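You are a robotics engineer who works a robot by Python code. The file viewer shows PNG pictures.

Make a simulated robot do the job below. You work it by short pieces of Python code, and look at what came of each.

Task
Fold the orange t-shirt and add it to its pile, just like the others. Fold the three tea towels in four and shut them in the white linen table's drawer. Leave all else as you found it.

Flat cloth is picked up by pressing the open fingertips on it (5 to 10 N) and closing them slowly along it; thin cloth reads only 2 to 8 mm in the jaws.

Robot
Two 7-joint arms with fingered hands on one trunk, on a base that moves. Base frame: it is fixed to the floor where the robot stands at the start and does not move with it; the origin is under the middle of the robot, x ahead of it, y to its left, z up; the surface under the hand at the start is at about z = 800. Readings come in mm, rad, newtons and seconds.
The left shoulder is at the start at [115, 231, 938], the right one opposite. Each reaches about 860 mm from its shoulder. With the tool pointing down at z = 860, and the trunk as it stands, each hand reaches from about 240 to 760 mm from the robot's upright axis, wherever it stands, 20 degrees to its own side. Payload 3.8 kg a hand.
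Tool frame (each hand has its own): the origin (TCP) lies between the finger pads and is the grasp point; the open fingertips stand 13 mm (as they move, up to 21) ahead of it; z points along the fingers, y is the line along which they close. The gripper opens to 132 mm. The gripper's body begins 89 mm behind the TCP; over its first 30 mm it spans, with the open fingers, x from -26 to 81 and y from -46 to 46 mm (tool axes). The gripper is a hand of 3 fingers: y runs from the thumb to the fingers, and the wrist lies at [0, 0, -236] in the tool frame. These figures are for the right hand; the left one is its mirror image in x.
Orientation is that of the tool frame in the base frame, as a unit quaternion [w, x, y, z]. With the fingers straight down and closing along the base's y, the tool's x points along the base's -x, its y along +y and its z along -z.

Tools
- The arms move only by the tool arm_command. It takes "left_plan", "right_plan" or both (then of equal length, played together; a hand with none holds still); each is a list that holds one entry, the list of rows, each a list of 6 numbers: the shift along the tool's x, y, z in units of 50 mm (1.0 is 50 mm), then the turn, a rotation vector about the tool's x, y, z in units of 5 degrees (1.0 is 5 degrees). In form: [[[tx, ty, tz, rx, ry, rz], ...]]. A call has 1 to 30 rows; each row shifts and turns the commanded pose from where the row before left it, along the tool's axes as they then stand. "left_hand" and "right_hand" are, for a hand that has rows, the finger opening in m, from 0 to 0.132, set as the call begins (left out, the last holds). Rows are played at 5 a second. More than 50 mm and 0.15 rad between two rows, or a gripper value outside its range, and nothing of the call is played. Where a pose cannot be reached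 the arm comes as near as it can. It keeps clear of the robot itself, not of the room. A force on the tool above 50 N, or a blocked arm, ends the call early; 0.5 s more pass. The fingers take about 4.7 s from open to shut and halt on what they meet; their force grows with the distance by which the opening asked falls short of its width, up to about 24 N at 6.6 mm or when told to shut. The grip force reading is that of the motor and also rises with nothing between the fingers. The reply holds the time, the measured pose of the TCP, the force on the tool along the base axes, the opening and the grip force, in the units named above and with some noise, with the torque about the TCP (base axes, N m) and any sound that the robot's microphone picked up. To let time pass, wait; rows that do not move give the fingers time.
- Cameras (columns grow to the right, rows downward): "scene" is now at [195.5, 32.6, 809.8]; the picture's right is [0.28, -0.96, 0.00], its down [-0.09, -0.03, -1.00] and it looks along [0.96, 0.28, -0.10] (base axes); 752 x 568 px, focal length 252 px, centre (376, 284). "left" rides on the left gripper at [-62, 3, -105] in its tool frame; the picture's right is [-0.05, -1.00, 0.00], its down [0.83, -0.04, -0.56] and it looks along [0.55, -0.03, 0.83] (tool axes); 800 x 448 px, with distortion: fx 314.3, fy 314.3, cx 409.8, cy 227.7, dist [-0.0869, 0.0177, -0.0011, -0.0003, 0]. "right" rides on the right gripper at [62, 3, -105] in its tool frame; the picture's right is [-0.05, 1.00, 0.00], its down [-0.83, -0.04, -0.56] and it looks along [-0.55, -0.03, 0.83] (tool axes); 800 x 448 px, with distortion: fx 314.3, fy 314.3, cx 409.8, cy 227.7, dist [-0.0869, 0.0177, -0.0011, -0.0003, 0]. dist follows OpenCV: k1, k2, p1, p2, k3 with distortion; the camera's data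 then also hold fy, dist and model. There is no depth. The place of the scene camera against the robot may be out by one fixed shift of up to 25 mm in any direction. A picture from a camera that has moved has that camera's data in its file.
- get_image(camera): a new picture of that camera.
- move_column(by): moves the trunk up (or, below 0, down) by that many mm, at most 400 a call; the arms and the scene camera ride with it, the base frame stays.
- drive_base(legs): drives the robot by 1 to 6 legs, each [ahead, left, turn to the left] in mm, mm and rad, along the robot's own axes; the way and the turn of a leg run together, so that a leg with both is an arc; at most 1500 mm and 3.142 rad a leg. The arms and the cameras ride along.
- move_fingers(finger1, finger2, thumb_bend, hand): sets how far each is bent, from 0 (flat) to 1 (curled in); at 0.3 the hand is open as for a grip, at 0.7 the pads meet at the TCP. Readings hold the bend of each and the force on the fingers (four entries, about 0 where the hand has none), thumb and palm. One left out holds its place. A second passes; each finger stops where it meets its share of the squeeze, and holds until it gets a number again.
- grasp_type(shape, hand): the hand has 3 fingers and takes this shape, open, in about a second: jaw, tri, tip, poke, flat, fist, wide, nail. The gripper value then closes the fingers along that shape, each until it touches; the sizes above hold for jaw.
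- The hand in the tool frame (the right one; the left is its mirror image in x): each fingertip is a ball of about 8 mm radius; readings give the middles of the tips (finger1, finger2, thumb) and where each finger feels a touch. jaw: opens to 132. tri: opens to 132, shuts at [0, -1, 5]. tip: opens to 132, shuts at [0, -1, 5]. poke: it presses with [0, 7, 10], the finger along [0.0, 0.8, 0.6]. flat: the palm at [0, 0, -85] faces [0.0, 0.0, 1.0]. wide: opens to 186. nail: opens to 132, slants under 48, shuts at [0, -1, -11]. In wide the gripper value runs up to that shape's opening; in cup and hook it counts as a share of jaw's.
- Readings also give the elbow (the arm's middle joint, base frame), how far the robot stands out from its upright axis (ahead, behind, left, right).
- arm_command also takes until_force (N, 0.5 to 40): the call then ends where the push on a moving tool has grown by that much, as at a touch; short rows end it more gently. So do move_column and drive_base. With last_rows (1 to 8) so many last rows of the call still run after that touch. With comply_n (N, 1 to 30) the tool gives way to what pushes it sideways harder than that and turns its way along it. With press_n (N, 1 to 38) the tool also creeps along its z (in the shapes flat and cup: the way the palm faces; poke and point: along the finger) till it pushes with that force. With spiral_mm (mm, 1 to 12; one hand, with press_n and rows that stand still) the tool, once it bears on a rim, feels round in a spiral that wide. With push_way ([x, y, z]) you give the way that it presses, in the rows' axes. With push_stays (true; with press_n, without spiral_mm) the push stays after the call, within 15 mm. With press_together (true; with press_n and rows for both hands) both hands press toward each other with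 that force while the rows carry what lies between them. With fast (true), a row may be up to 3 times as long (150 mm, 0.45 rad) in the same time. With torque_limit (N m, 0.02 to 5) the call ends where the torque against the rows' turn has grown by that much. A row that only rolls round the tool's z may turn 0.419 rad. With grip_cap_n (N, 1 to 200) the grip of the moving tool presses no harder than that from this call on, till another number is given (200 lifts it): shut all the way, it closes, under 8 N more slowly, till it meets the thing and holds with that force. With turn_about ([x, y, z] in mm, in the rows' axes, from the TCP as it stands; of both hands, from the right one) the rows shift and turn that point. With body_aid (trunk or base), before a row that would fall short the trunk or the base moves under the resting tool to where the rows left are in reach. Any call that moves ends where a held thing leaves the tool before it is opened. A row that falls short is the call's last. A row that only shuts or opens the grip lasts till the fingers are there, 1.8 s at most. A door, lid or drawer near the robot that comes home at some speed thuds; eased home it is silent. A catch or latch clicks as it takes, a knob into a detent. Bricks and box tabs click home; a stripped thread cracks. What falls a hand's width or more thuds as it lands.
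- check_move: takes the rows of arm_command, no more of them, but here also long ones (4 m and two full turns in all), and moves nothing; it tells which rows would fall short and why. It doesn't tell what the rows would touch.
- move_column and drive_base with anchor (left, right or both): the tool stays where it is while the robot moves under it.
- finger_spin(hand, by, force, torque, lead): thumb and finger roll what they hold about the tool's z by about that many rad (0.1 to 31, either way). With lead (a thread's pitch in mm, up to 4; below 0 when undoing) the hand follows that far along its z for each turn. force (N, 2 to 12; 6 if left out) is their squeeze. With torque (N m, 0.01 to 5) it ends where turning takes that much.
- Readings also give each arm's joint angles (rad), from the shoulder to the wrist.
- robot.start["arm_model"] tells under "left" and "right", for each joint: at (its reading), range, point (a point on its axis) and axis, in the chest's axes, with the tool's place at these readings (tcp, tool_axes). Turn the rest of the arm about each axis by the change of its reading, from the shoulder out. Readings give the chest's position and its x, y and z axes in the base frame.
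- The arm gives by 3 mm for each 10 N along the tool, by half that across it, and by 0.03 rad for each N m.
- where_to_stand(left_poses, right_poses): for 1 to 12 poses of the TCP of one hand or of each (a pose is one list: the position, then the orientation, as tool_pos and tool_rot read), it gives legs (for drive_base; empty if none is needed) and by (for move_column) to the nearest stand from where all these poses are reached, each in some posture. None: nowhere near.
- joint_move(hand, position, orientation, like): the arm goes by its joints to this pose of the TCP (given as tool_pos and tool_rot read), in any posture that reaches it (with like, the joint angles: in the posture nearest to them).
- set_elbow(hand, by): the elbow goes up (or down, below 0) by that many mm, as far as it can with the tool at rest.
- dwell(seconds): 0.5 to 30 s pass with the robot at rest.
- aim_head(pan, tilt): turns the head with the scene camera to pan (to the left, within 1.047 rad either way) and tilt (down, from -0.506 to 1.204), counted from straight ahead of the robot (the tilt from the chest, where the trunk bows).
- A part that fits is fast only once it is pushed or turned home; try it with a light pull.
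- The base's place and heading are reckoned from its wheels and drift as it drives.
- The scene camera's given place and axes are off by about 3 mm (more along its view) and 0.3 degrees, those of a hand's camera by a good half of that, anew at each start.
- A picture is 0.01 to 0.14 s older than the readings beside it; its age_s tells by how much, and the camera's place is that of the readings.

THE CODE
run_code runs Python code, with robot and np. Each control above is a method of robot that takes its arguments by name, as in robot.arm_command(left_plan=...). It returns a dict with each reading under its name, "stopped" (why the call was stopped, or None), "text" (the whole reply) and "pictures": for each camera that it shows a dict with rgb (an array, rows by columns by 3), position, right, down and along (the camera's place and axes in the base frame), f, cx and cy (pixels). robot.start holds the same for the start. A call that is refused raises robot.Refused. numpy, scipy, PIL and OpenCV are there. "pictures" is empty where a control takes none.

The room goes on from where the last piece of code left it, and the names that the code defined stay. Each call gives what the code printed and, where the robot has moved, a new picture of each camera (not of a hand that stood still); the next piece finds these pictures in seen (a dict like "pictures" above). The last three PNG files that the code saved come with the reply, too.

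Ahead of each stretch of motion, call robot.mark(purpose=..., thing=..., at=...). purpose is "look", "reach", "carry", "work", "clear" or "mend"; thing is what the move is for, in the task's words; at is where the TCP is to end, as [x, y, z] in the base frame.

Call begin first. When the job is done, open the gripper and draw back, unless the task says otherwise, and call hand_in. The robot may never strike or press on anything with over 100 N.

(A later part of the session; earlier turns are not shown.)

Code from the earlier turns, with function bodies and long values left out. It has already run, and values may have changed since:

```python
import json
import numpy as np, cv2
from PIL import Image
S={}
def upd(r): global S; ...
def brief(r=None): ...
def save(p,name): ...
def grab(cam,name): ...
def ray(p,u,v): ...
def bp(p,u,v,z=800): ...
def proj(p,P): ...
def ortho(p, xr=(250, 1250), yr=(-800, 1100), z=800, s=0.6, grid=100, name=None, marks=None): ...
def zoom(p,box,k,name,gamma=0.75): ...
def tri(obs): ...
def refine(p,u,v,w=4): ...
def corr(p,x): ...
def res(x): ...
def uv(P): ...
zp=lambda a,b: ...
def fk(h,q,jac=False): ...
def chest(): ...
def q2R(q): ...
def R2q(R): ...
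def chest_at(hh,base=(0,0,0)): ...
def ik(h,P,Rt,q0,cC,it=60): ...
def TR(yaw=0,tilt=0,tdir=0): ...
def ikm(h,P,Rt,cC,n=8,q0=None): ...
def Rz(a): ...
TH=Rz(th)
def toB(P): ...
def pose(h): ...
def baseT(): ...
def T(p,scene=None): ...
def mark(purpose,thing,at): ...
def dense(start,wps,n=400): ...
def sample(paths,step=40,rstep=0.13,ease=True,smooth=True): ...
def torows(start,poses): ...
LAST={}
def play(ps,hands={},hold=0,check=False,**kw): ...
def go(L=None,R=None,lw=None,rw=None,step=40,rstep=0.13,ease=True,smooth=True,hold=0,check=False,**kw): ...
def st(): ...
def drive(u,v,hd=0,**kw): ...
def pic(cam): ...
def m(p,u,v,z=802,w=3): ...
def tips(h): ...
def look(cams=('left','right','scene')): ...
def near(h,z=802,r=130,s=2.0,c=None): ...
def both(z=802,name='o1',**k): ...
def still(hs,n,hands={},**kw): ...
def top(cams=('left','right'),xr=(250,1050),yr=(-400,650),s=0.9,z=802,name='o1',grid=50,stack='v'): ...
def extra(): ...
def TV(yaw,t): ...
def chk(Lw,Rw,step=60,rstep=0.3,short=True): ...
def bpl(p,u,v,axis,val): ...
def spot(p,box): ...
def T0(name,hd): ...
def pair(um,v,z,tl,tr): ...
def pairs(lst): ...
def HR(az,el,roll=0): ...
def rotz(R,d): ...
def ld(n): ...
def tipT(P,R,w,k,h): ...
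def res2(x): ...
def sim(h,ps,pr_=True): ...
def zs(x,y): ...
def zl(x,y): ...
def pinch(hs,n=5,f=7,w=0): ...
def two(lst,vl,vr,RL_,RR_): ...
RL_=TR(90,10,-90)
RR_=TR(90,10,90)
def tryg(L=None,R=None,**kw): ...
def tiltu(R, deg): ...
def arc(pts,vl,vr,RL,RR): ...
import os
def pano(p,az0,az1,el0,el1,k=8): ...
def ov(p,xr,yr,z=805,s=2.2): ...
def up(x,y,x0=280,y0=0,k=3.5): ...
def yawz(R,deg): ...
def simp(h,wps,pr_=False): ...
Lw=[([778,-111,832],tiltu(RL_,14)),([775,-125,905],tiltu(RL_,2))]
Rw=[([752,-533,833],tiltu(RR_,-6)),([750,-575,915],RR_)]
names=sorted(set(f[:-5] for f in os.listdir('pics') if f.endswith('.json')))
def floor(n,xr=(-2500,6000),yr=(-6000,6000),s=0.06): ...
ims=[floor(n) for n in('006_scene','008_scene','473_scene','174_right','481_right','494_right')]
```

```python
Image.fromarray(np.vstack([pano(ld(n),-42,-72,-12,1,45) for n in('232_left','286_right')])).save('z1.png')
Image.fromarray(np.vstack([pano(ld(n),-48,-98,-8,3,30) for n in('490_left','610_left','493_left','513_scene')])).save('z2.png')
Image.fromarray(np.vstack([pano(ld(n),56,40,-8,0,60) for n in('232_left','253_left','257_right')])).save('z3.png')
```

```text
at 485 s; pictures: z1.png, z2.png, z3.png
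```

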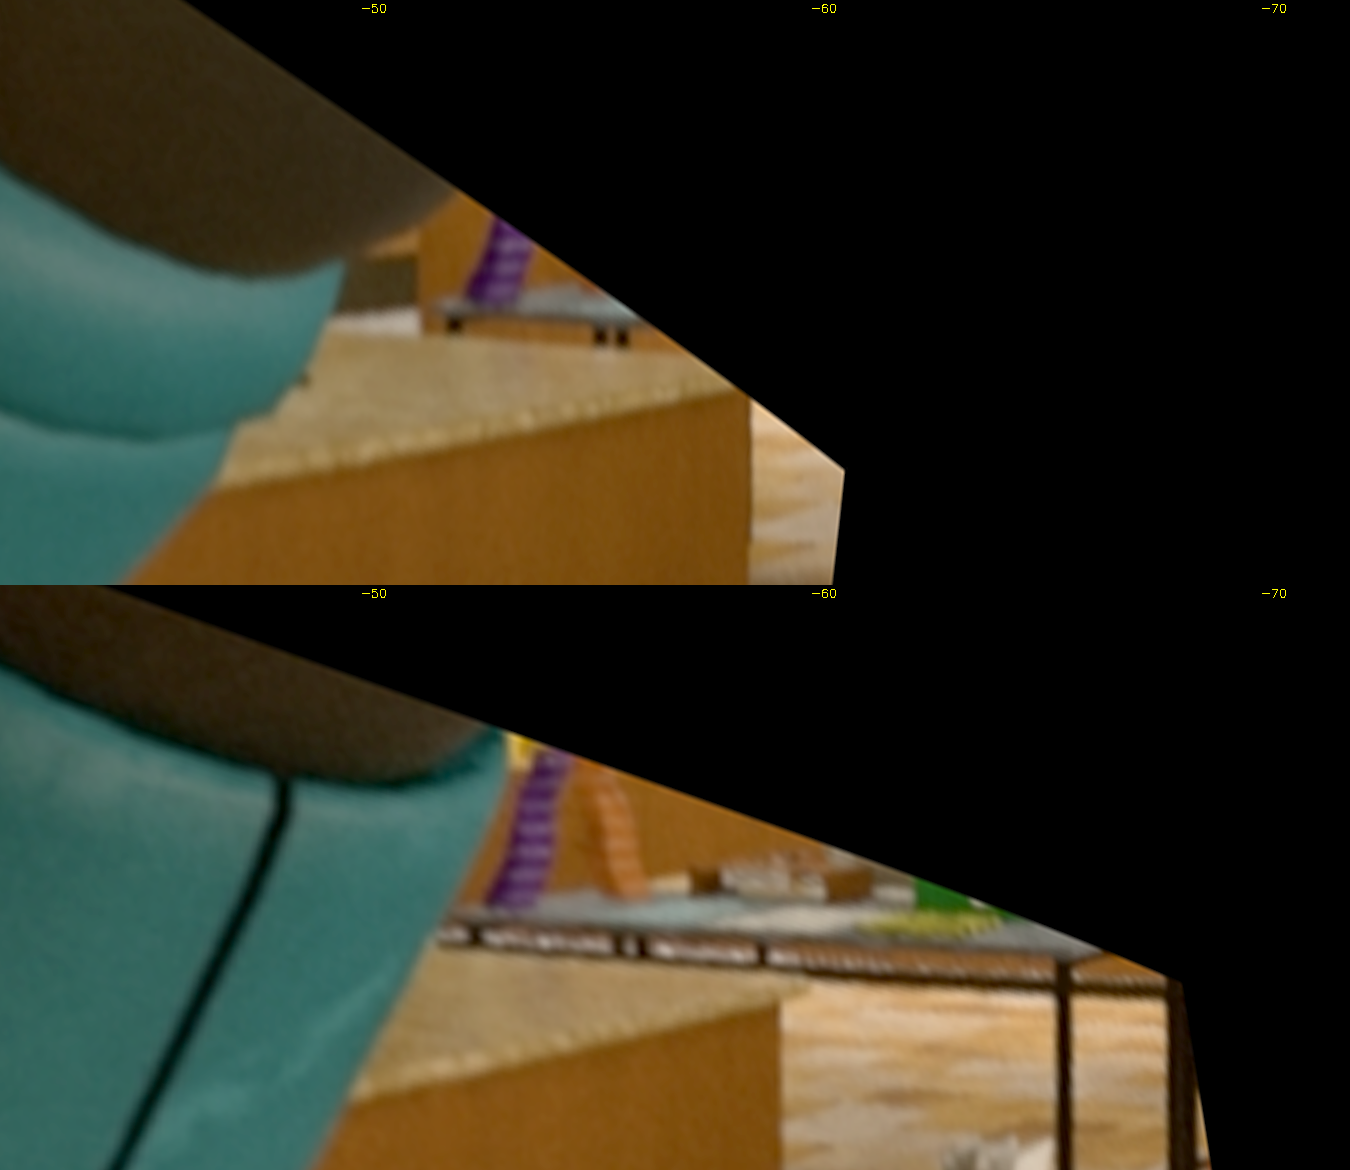

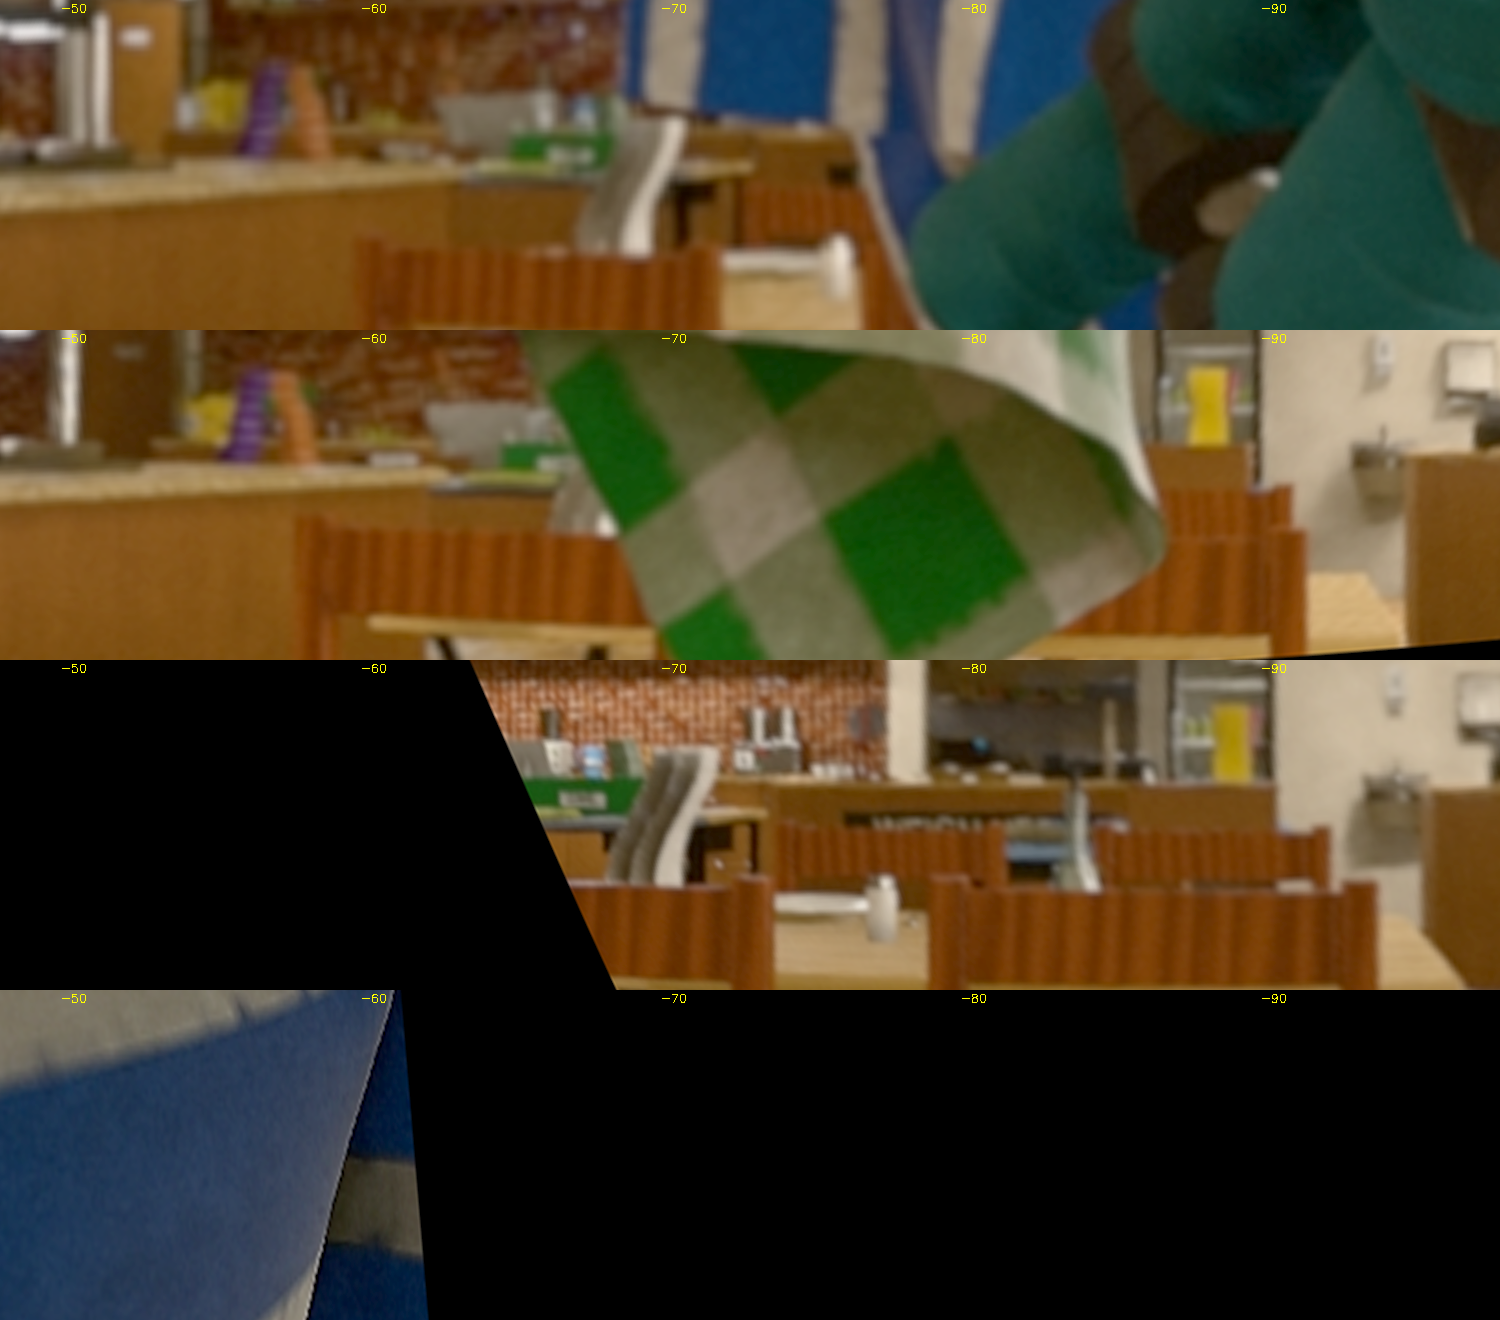

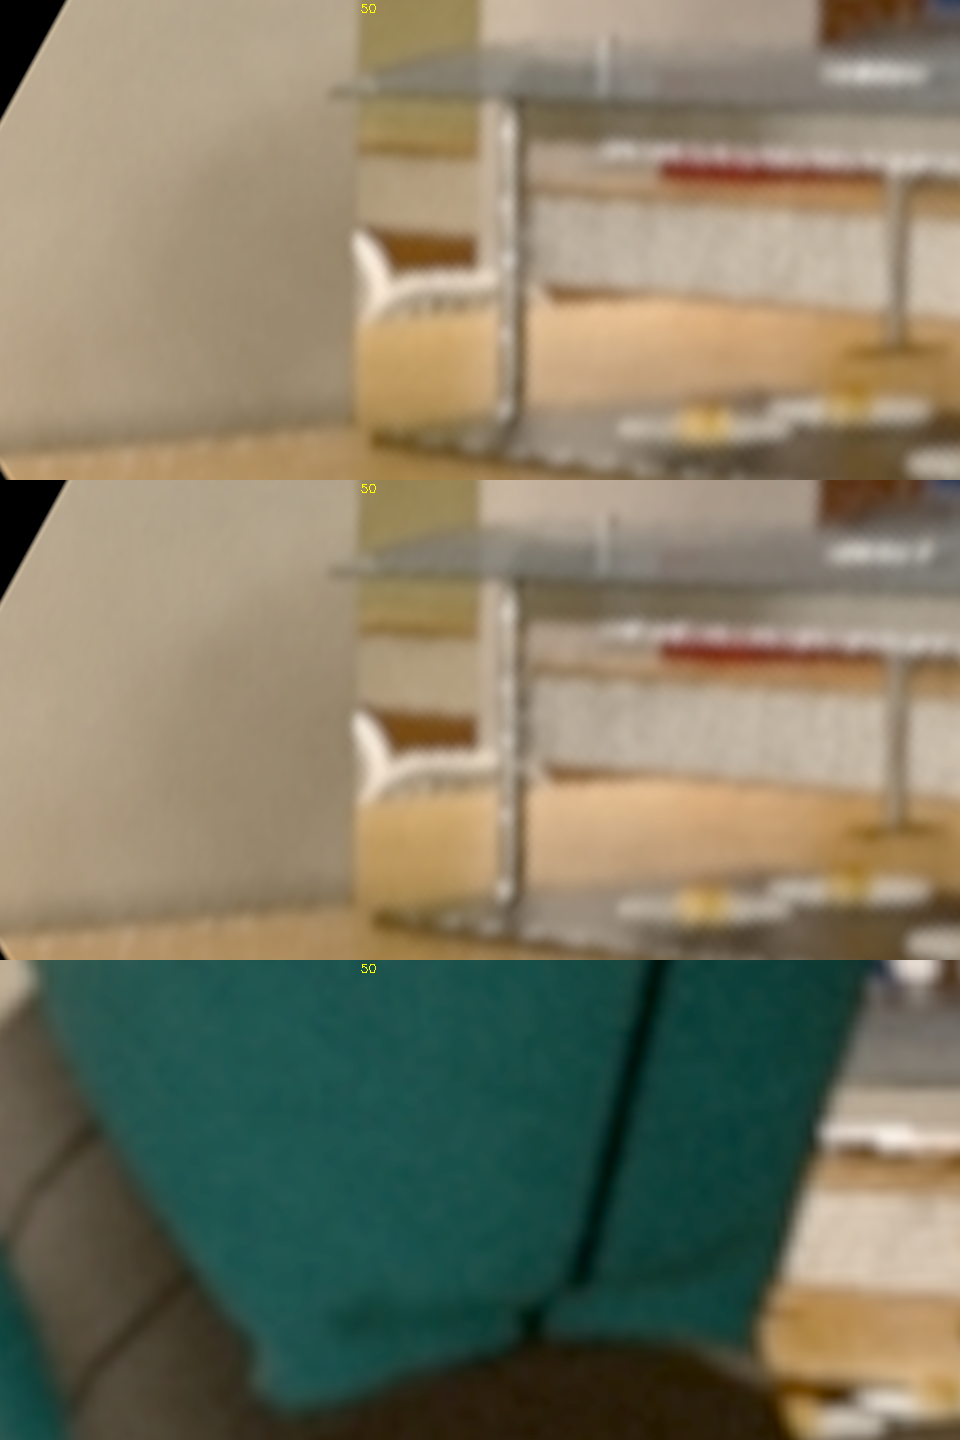

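```python
print(m(LAST['left'],155,20,z=806,w=0),m(LAST['left'],435,31,z=804,w=0),m(LAST['right'],385,130,w=0),m(LAST['right'],592,119,z=808,w=0))
Lw=[([755,-170,900],TR(70,6,-90)),([720,-265,885],TR(25)),([699,-318,850],TR(3)),([698,-319,826],TR(-1))]
Rw=[([740,-620,1100],HR(-70,-72,0)),([735,-660,1380],HR(-50,-40,0)),([720,-665,1600],HR(-38,-10,0)),([700,-660,1720],HR(-35,8,0))]
go(L=Lw,R=Rw,step=48,rstep=0.14,check=True);
```

```text
[626. -83.] [783. -83.] [ 766. -552.] [ 623. -558.]
19 rows; every row is in reach
left fingertips at the last pose, as now bent (base frame): [[743.0, -200.0, 822.0], [719.0, -203.0, 822.0], [736.0, -245.0, 823.0]]
right fingertips at the last pose, as now bent (base frame): [[774.0, -578.0, 1732.0], [777.0, -579.0, 1708.0], [795.0, -540.0, 1720.0]]
at 485 s; pictures: scene
```

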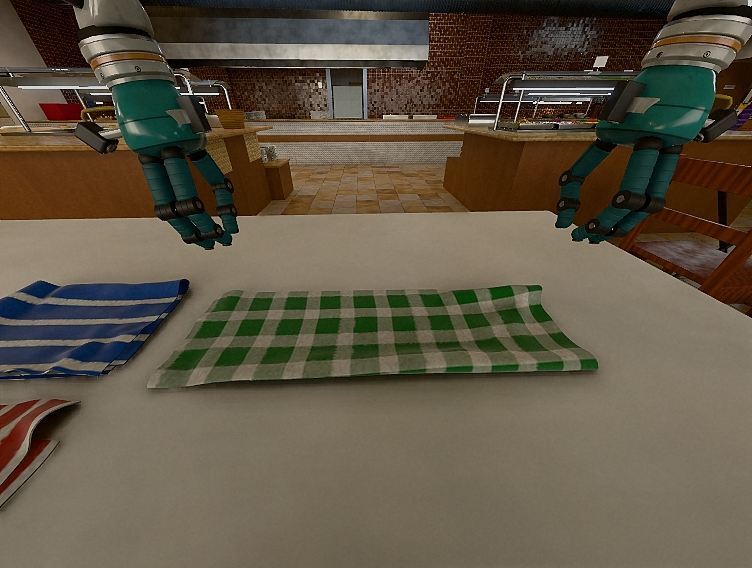

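```python
mark('look','white linen table',[700,-660,1720])
go(L=Lw,R=Rw,lw=64,rw=80,step=48,rstep=0.14); st(); extra()
look(); hiR=LAST['right']
def panoT(p,*a,**k):
    q=dict(p)
    for kk in('right','down','along'): q[kk]=TH@p[kk]
    return pano(q,*a,**k)
Image.fromarray(np.vstack([panoT(hiR,15,-40,-22,2,26),panoT(hiR,-35,-90,-22,2,26)])).save('z1.png')
```

```text
t 489.3 base [ 2.39591e+02 -2.97857e+02 -2.00000e-03] h 259.0 stopped None sound None
  left [ 696.9 -319.4  826.8] yaw -1 z [-0.01 -0.   -1.  ] F [-0.5  0.3  0.6] w 63.5 gf 0.0 q [ 1.76  0.4  -1.8   1.38 -1.39  1.07 -0.32] elb z 1200.0
  right [ 698.6 -658.2 1720. ] yaw 145 z [ 0.81 -0.57  0.14] F [0.3 0.3 0.2] w 78.3 gf 0.0 q [ 2.76  1.18 -1.5   1.27 -2.39  1.51 -0.75] elb z 1468.1
   >> stops so far: 1
at 489 s; pictures: scene, right, left, z1.png
```

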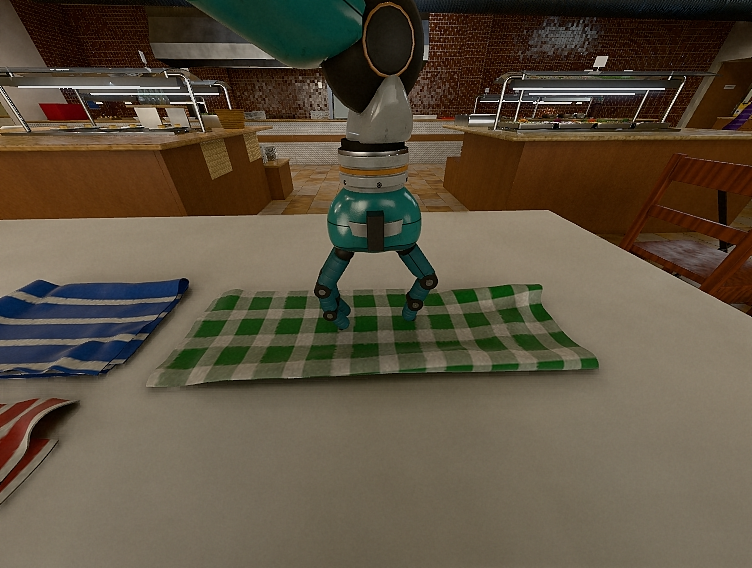

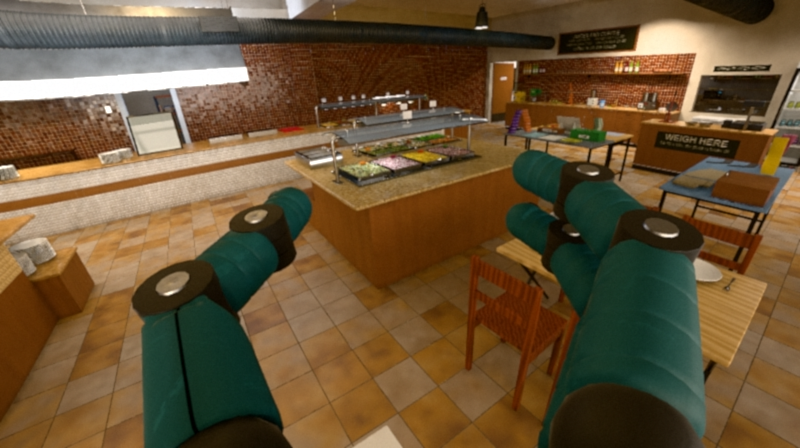

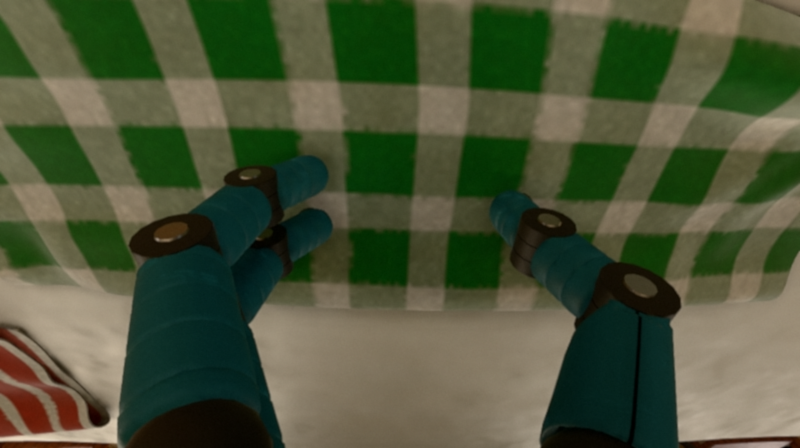

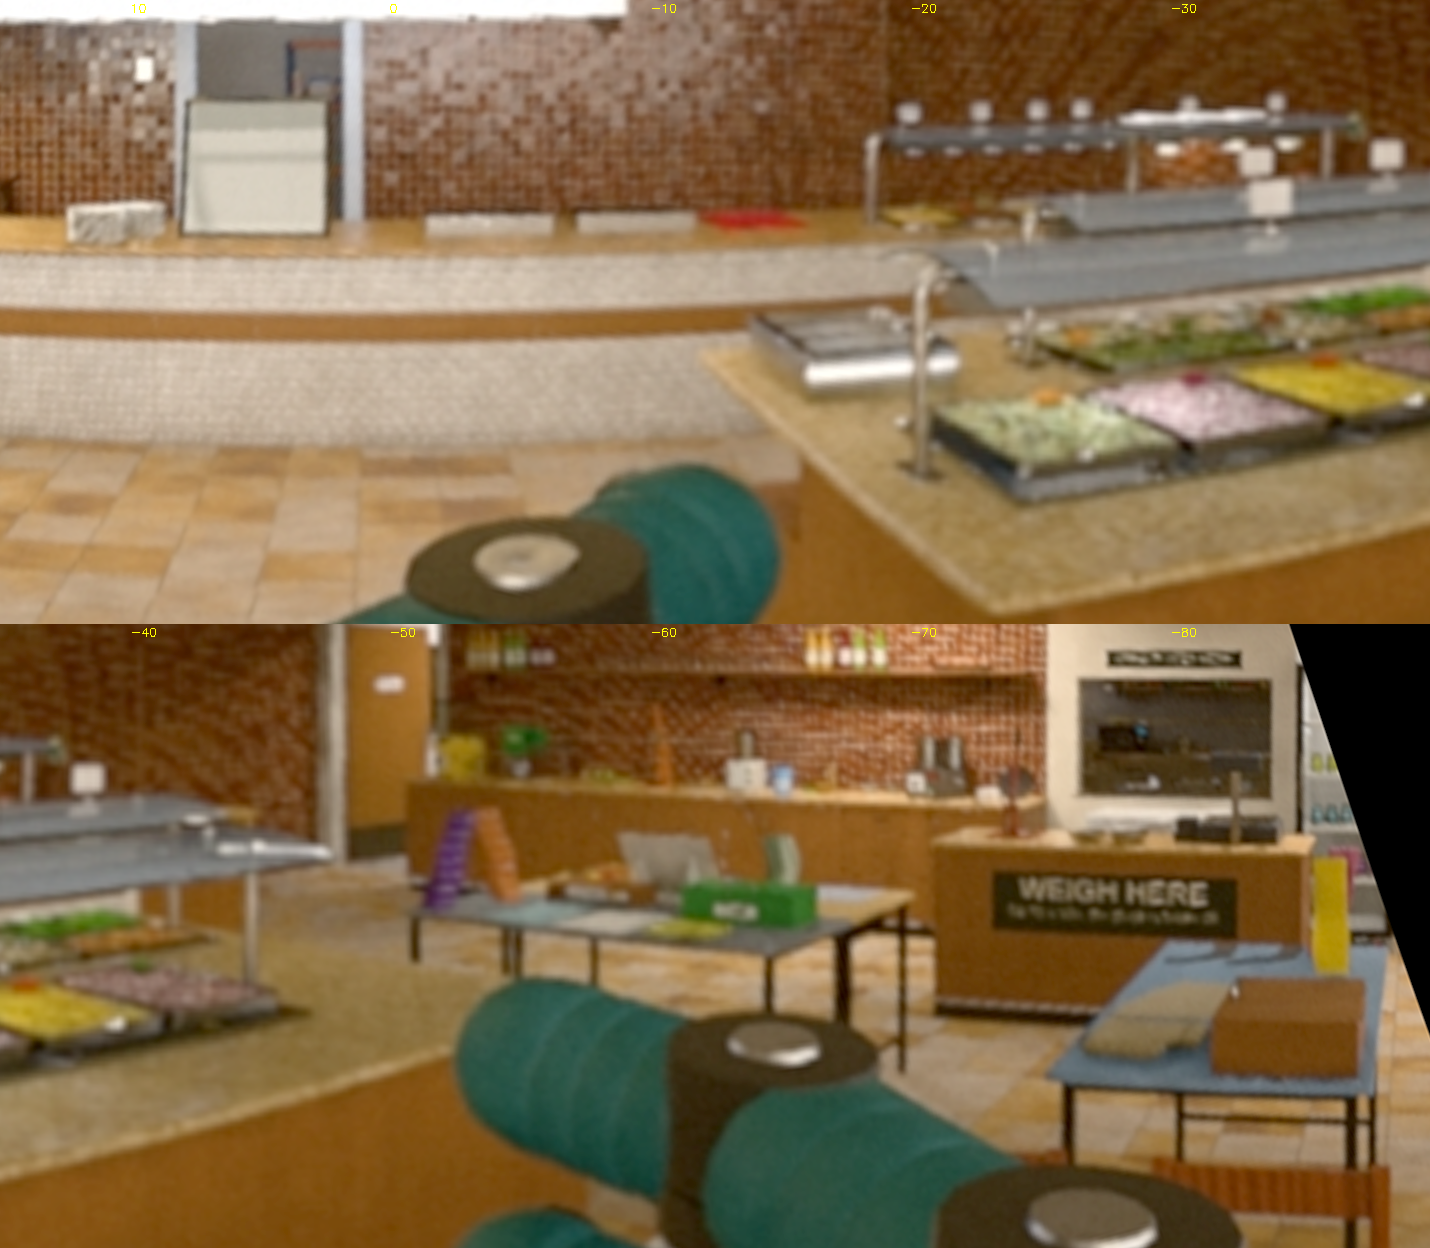

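```python
Rw=[([715,-580,1720],HR(10,8,0)),([660,-470,1720],HR(55,8,0))]
mark('look','white linen table',[660,-470,1720])
r=tryg(R=Rw,step=48,rstep=0.14); st(); extra()
look(['right']); hiL=LAST['right']
Image.fromarray(np.vstack([panoT(hiL,65,10,-20,2,26),panoT(hiL,112,57,-20,2,26)])).save('z1.png')
```

```text
13 rows; every row is in reach
right fingertips at the last pose, as now bent (base frame): [[761.0, -395.0, 1732.0], [763.0, -392.0, 1708.0], [675.0, -350.0, 1720.0]]
t 492.5 base [ 2.39591e+02 -2.97857e+02 -2.00000e-03] h 259.0 stopped None sound None
  left [ 697.  -319.2  827. ] yaw -1 z [-0.01 -0.   -1.  ] F [-0.2  0.2  0.7] w 63.5 gf 0.0 q [ 1.75  0.4  -1.8   1.37 -1.39  1.07 -0.32] elb z 1200.9
  right [ 659.8 -469.3 1720. ] yaw -125 z [0.57 0.81 0.14] F [-0.4  0.4  0.2] w 78.3 gf 0.1 q [ 2.36  1.26 -0.86  1.1  -0.96  1.   -1.66] elb z 1411.1
   >> stops so far: 1
at 493 s; pictures: scene, right, z1.png
```

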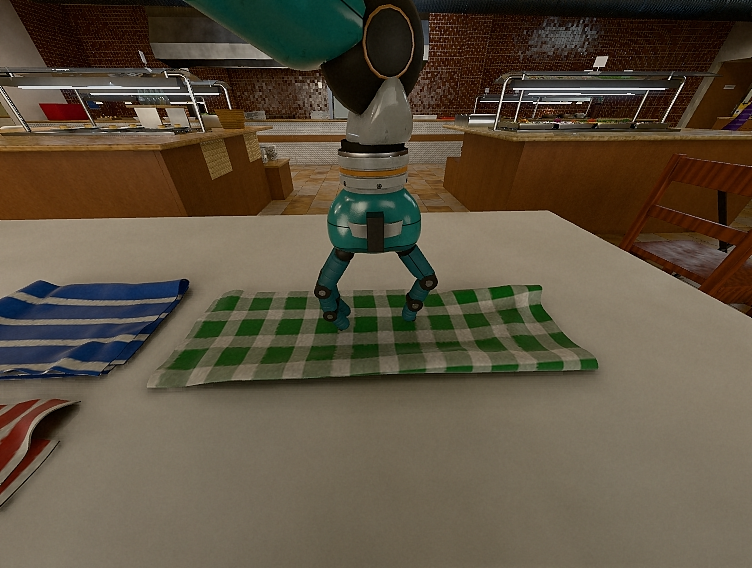

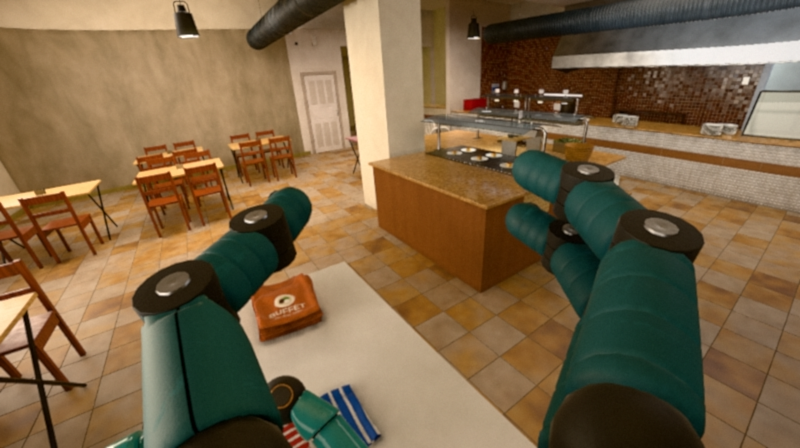

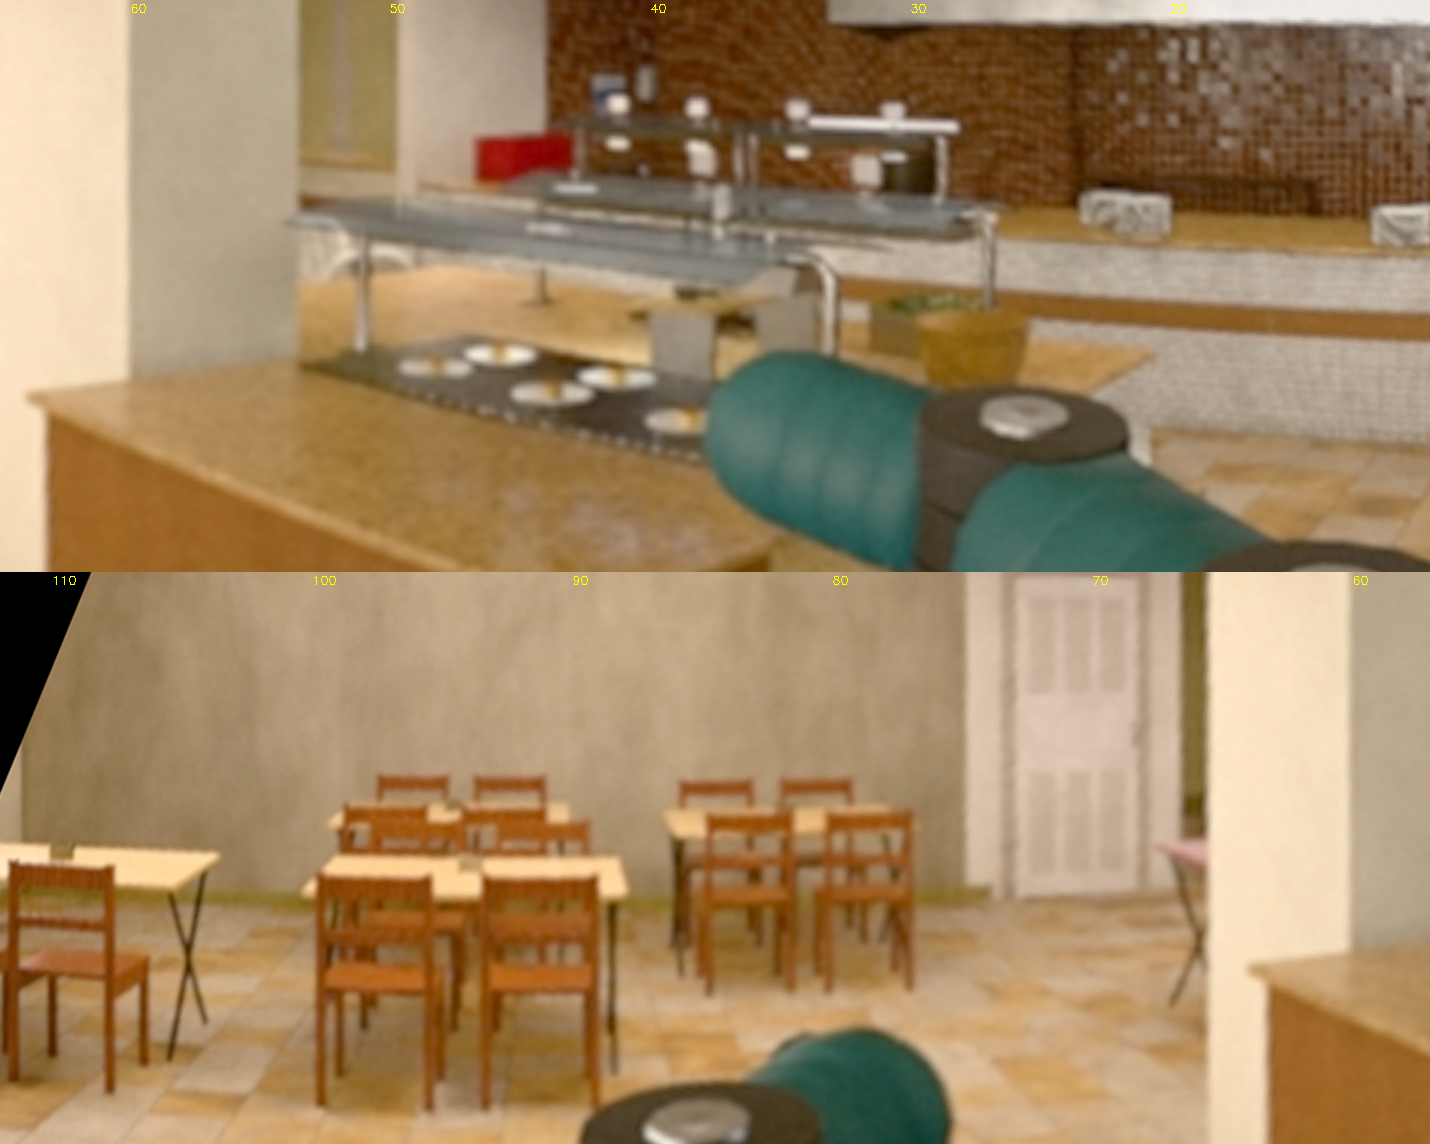

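```python
for n in names[:22]:
    j=json.load(open('pics/'+n+'.json')); a=np.array(j['along']); print(n,round(np.degrees(np.arctan2(a[1],a[0])-0.135)),round(np.degrees(np.arcsin(a[2]))),np.round(TH.T@np.array(j['position'])),end=' | ')
def g(a,gm=0.5): return (255*(a/255.)**gm).astype('u1')
Image.fromarray(cv2.resize(g(robot.start['pictures']['scene']['rgb'],0.45)[230:520],None,fx=2,fy=2,interpolation=cv2.INTER_CUBIC)).save('z1.png')
Image.fromarray(np.vstack([cv2.resize(g(ld(n)['rgb'],0.6)[200:],None,fx=2,fy=2,interpolation=cv2.INTER_CUBIC) for n in('006_scene','008_scene')])).save('z2.png')
Image.fromarray(panoT(hiL,58,44,-12,-4,90)).save('z3.png')
```

```text
000_left -185 -56 [ 582.  277. 1022.] | 000_right -10 -56 [ 460. -131. 1059.] | 000_scene 8 -6 [198.   6. 810.] | 001_left -185 -56 [ 582.  277. 1022.] | 001_right -10 -56 [ 460. -131. 1059.] | 001_scene 8 -6 [198.   6. 810.] | 004_left -185 -56 [ 582.  277. 1281.] | 004_right -11 -56 [ 460. -131. 1318.] | 004_scene -8 -34 [ 215.  -29. 1042.] | 006_scene 38 -29 [ 196.   55. 1054.] | 008_scene -54 -29 [ 174. -105. 1054.] | 009_left -185 -56 [ 582.  277. 1282.] | 009_right -11 -56 [ 460. -131. 1319.] | 009_scene -54 -29 [ 174. -105. 1054.] | 013_left -177 -56 [ 479.  550. 1282.] | 013_right -3 -56 [ 414.  130. 1319.] | 013_scene 0 -29 [ 161.  198. 1054.] | 015_left -87 -56 [541. 494. 965.] | 015_right 87 -56 [ 430. -120.  964.] | 015_scene 0 -29 [ 161.  198. 1053.] | 016_left -87 -56 [541. 494. 965.] | 017_right 87 -56 [ 430. -120.  964.] |
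at 493 s; pictures: z1.png, z2.png, z3.png
```

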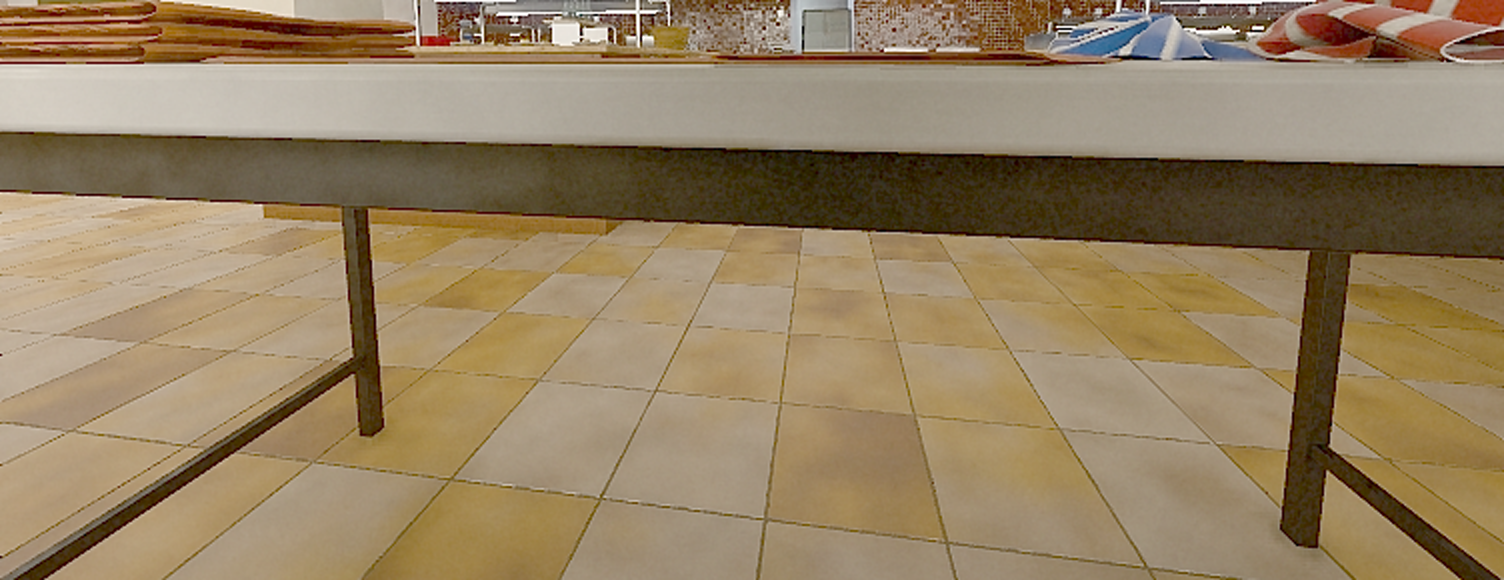

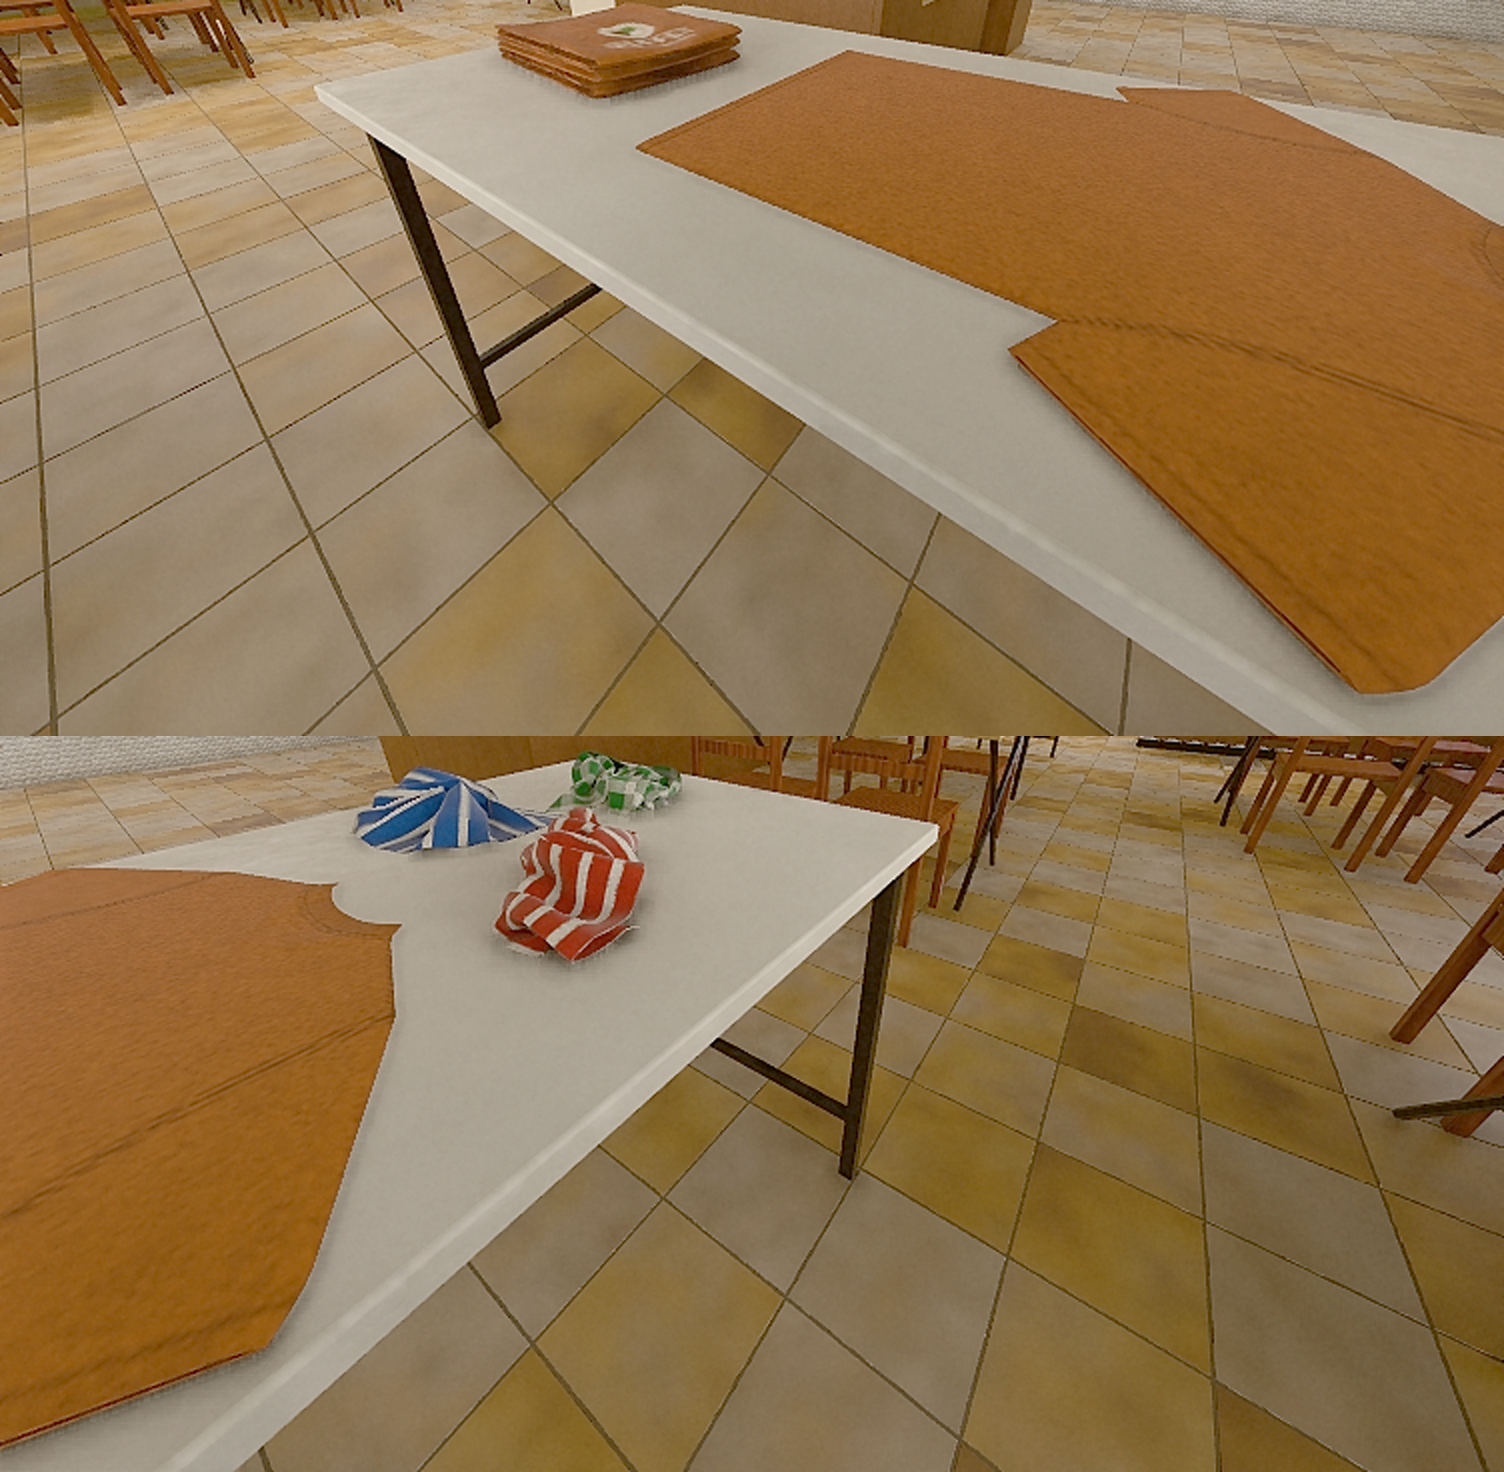

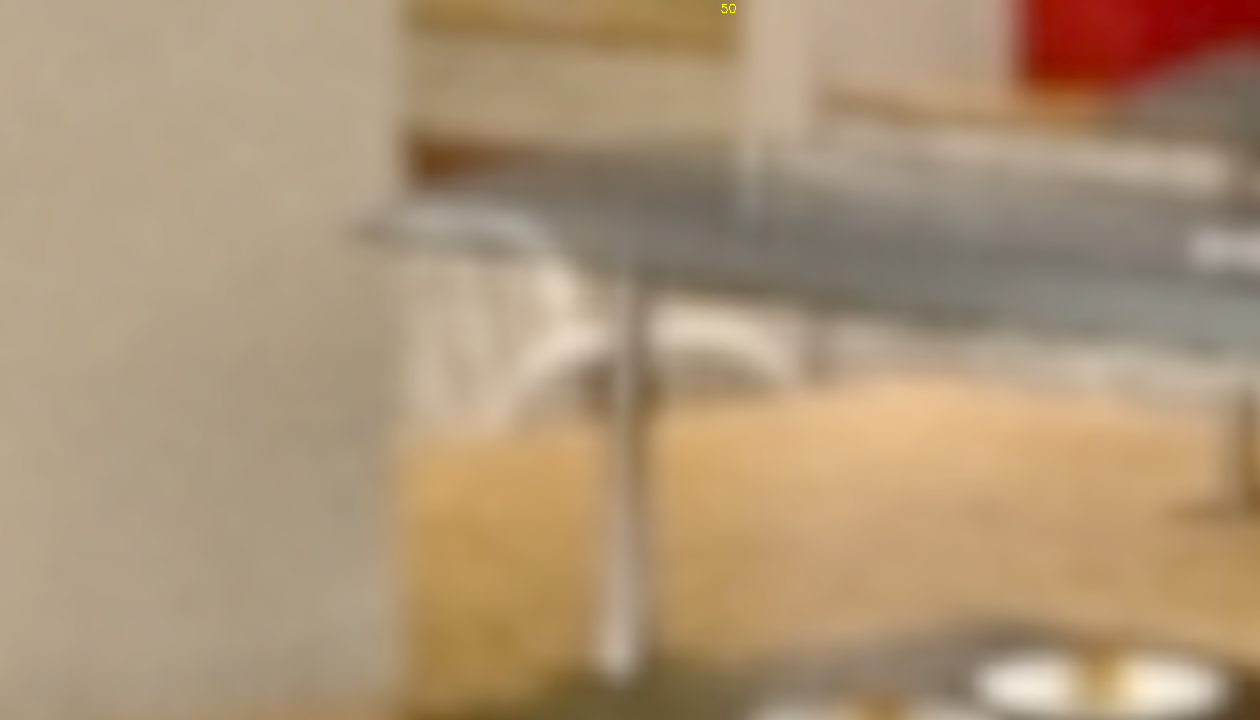

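```python
print({k:v for k,v in S.items() if 'stand' in k or 'out' in k or 'base' in k})
print(LAST['r']['text'][-900:])
a=ortho(hiL,xr=(-1500,5000),yr=(-1000,7000),s=0.17,z=0,grid=500)
Image.fromarray(a).save('z1.png')
pp=[T(ld(n)) for n in('494_right','174_right','009_left','013_left')]
Image.fromarray(np.vstack([np.hstack([ortho(p,xr=(-1600,600),yr=(-1500,2500),s=0.19,z=0,grid=500) for p in pp[i:i+2]]) for i in(0,2)])).save('z2.png')
```

```text
{'stands out': [540.0, 280.0, 310.0, 500.0], "left joints allow a turn about the tool's z of": [2.618, -3.84], "right joints allow a turn about the tool's z of": [5.061, -1.396], 'left hand out of reach, approached as far as the arm can': 'row 5 (row 5: joint 4 at its end (1 is at the shoulder); short by 8.0 mm and 0.0 rad)'}
_elbow: [598.2, 6.0, 1200.9]
right_tool_pos: [717.0, -376.2, 1720.0]
right_tool_rot: [-0.394, 0.558, 0.342, 0.646]
right_ft_force: [-0.4, 0.3, 0.2]
right_wrist_torque: [-0.02, 0.01, -0.08]
right_gripper_width: 78.3
right_finger_force: 0.1
right_shape: jaw
right_bend: [0.46, 0.46, 0.47]
right_finger forces: [0.0, 0.0, 0.1, 0.0, 0.0, 0.1]
right_fingertips: [[12.4, 48.7, 5.3], [-11.8, 47.9, 4.7], [0.1, -49.3, 3.6]]
right_joint angles: [2.356, 1.264, -0.855, 1.098, -0.962, 0.998, -1.656]
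right_elbow: [520.0, -660.1, 1411.1]
right joints allow a turn about the tool's z of: [5.061, -1.396]
trunk travel left (down, up): [-477.0, 5.0]
robot x, y, heading: [277.5, -262.9, 0.133]
stands out: [540.0, 280.0, 310.0, 500.0]
chest position: [265.0, -263.8, 1179.9]
chest axes: [[0.9804, 0.1337, -0.1444], [-0.1351, 0.9908, 0.0001], [0.1431, 0.0195, 0.9895]]
head pan, tilt: [-0.049, 0.602]
stops so far: 1
at 493 s; pictures: z1.png, z2.png
```

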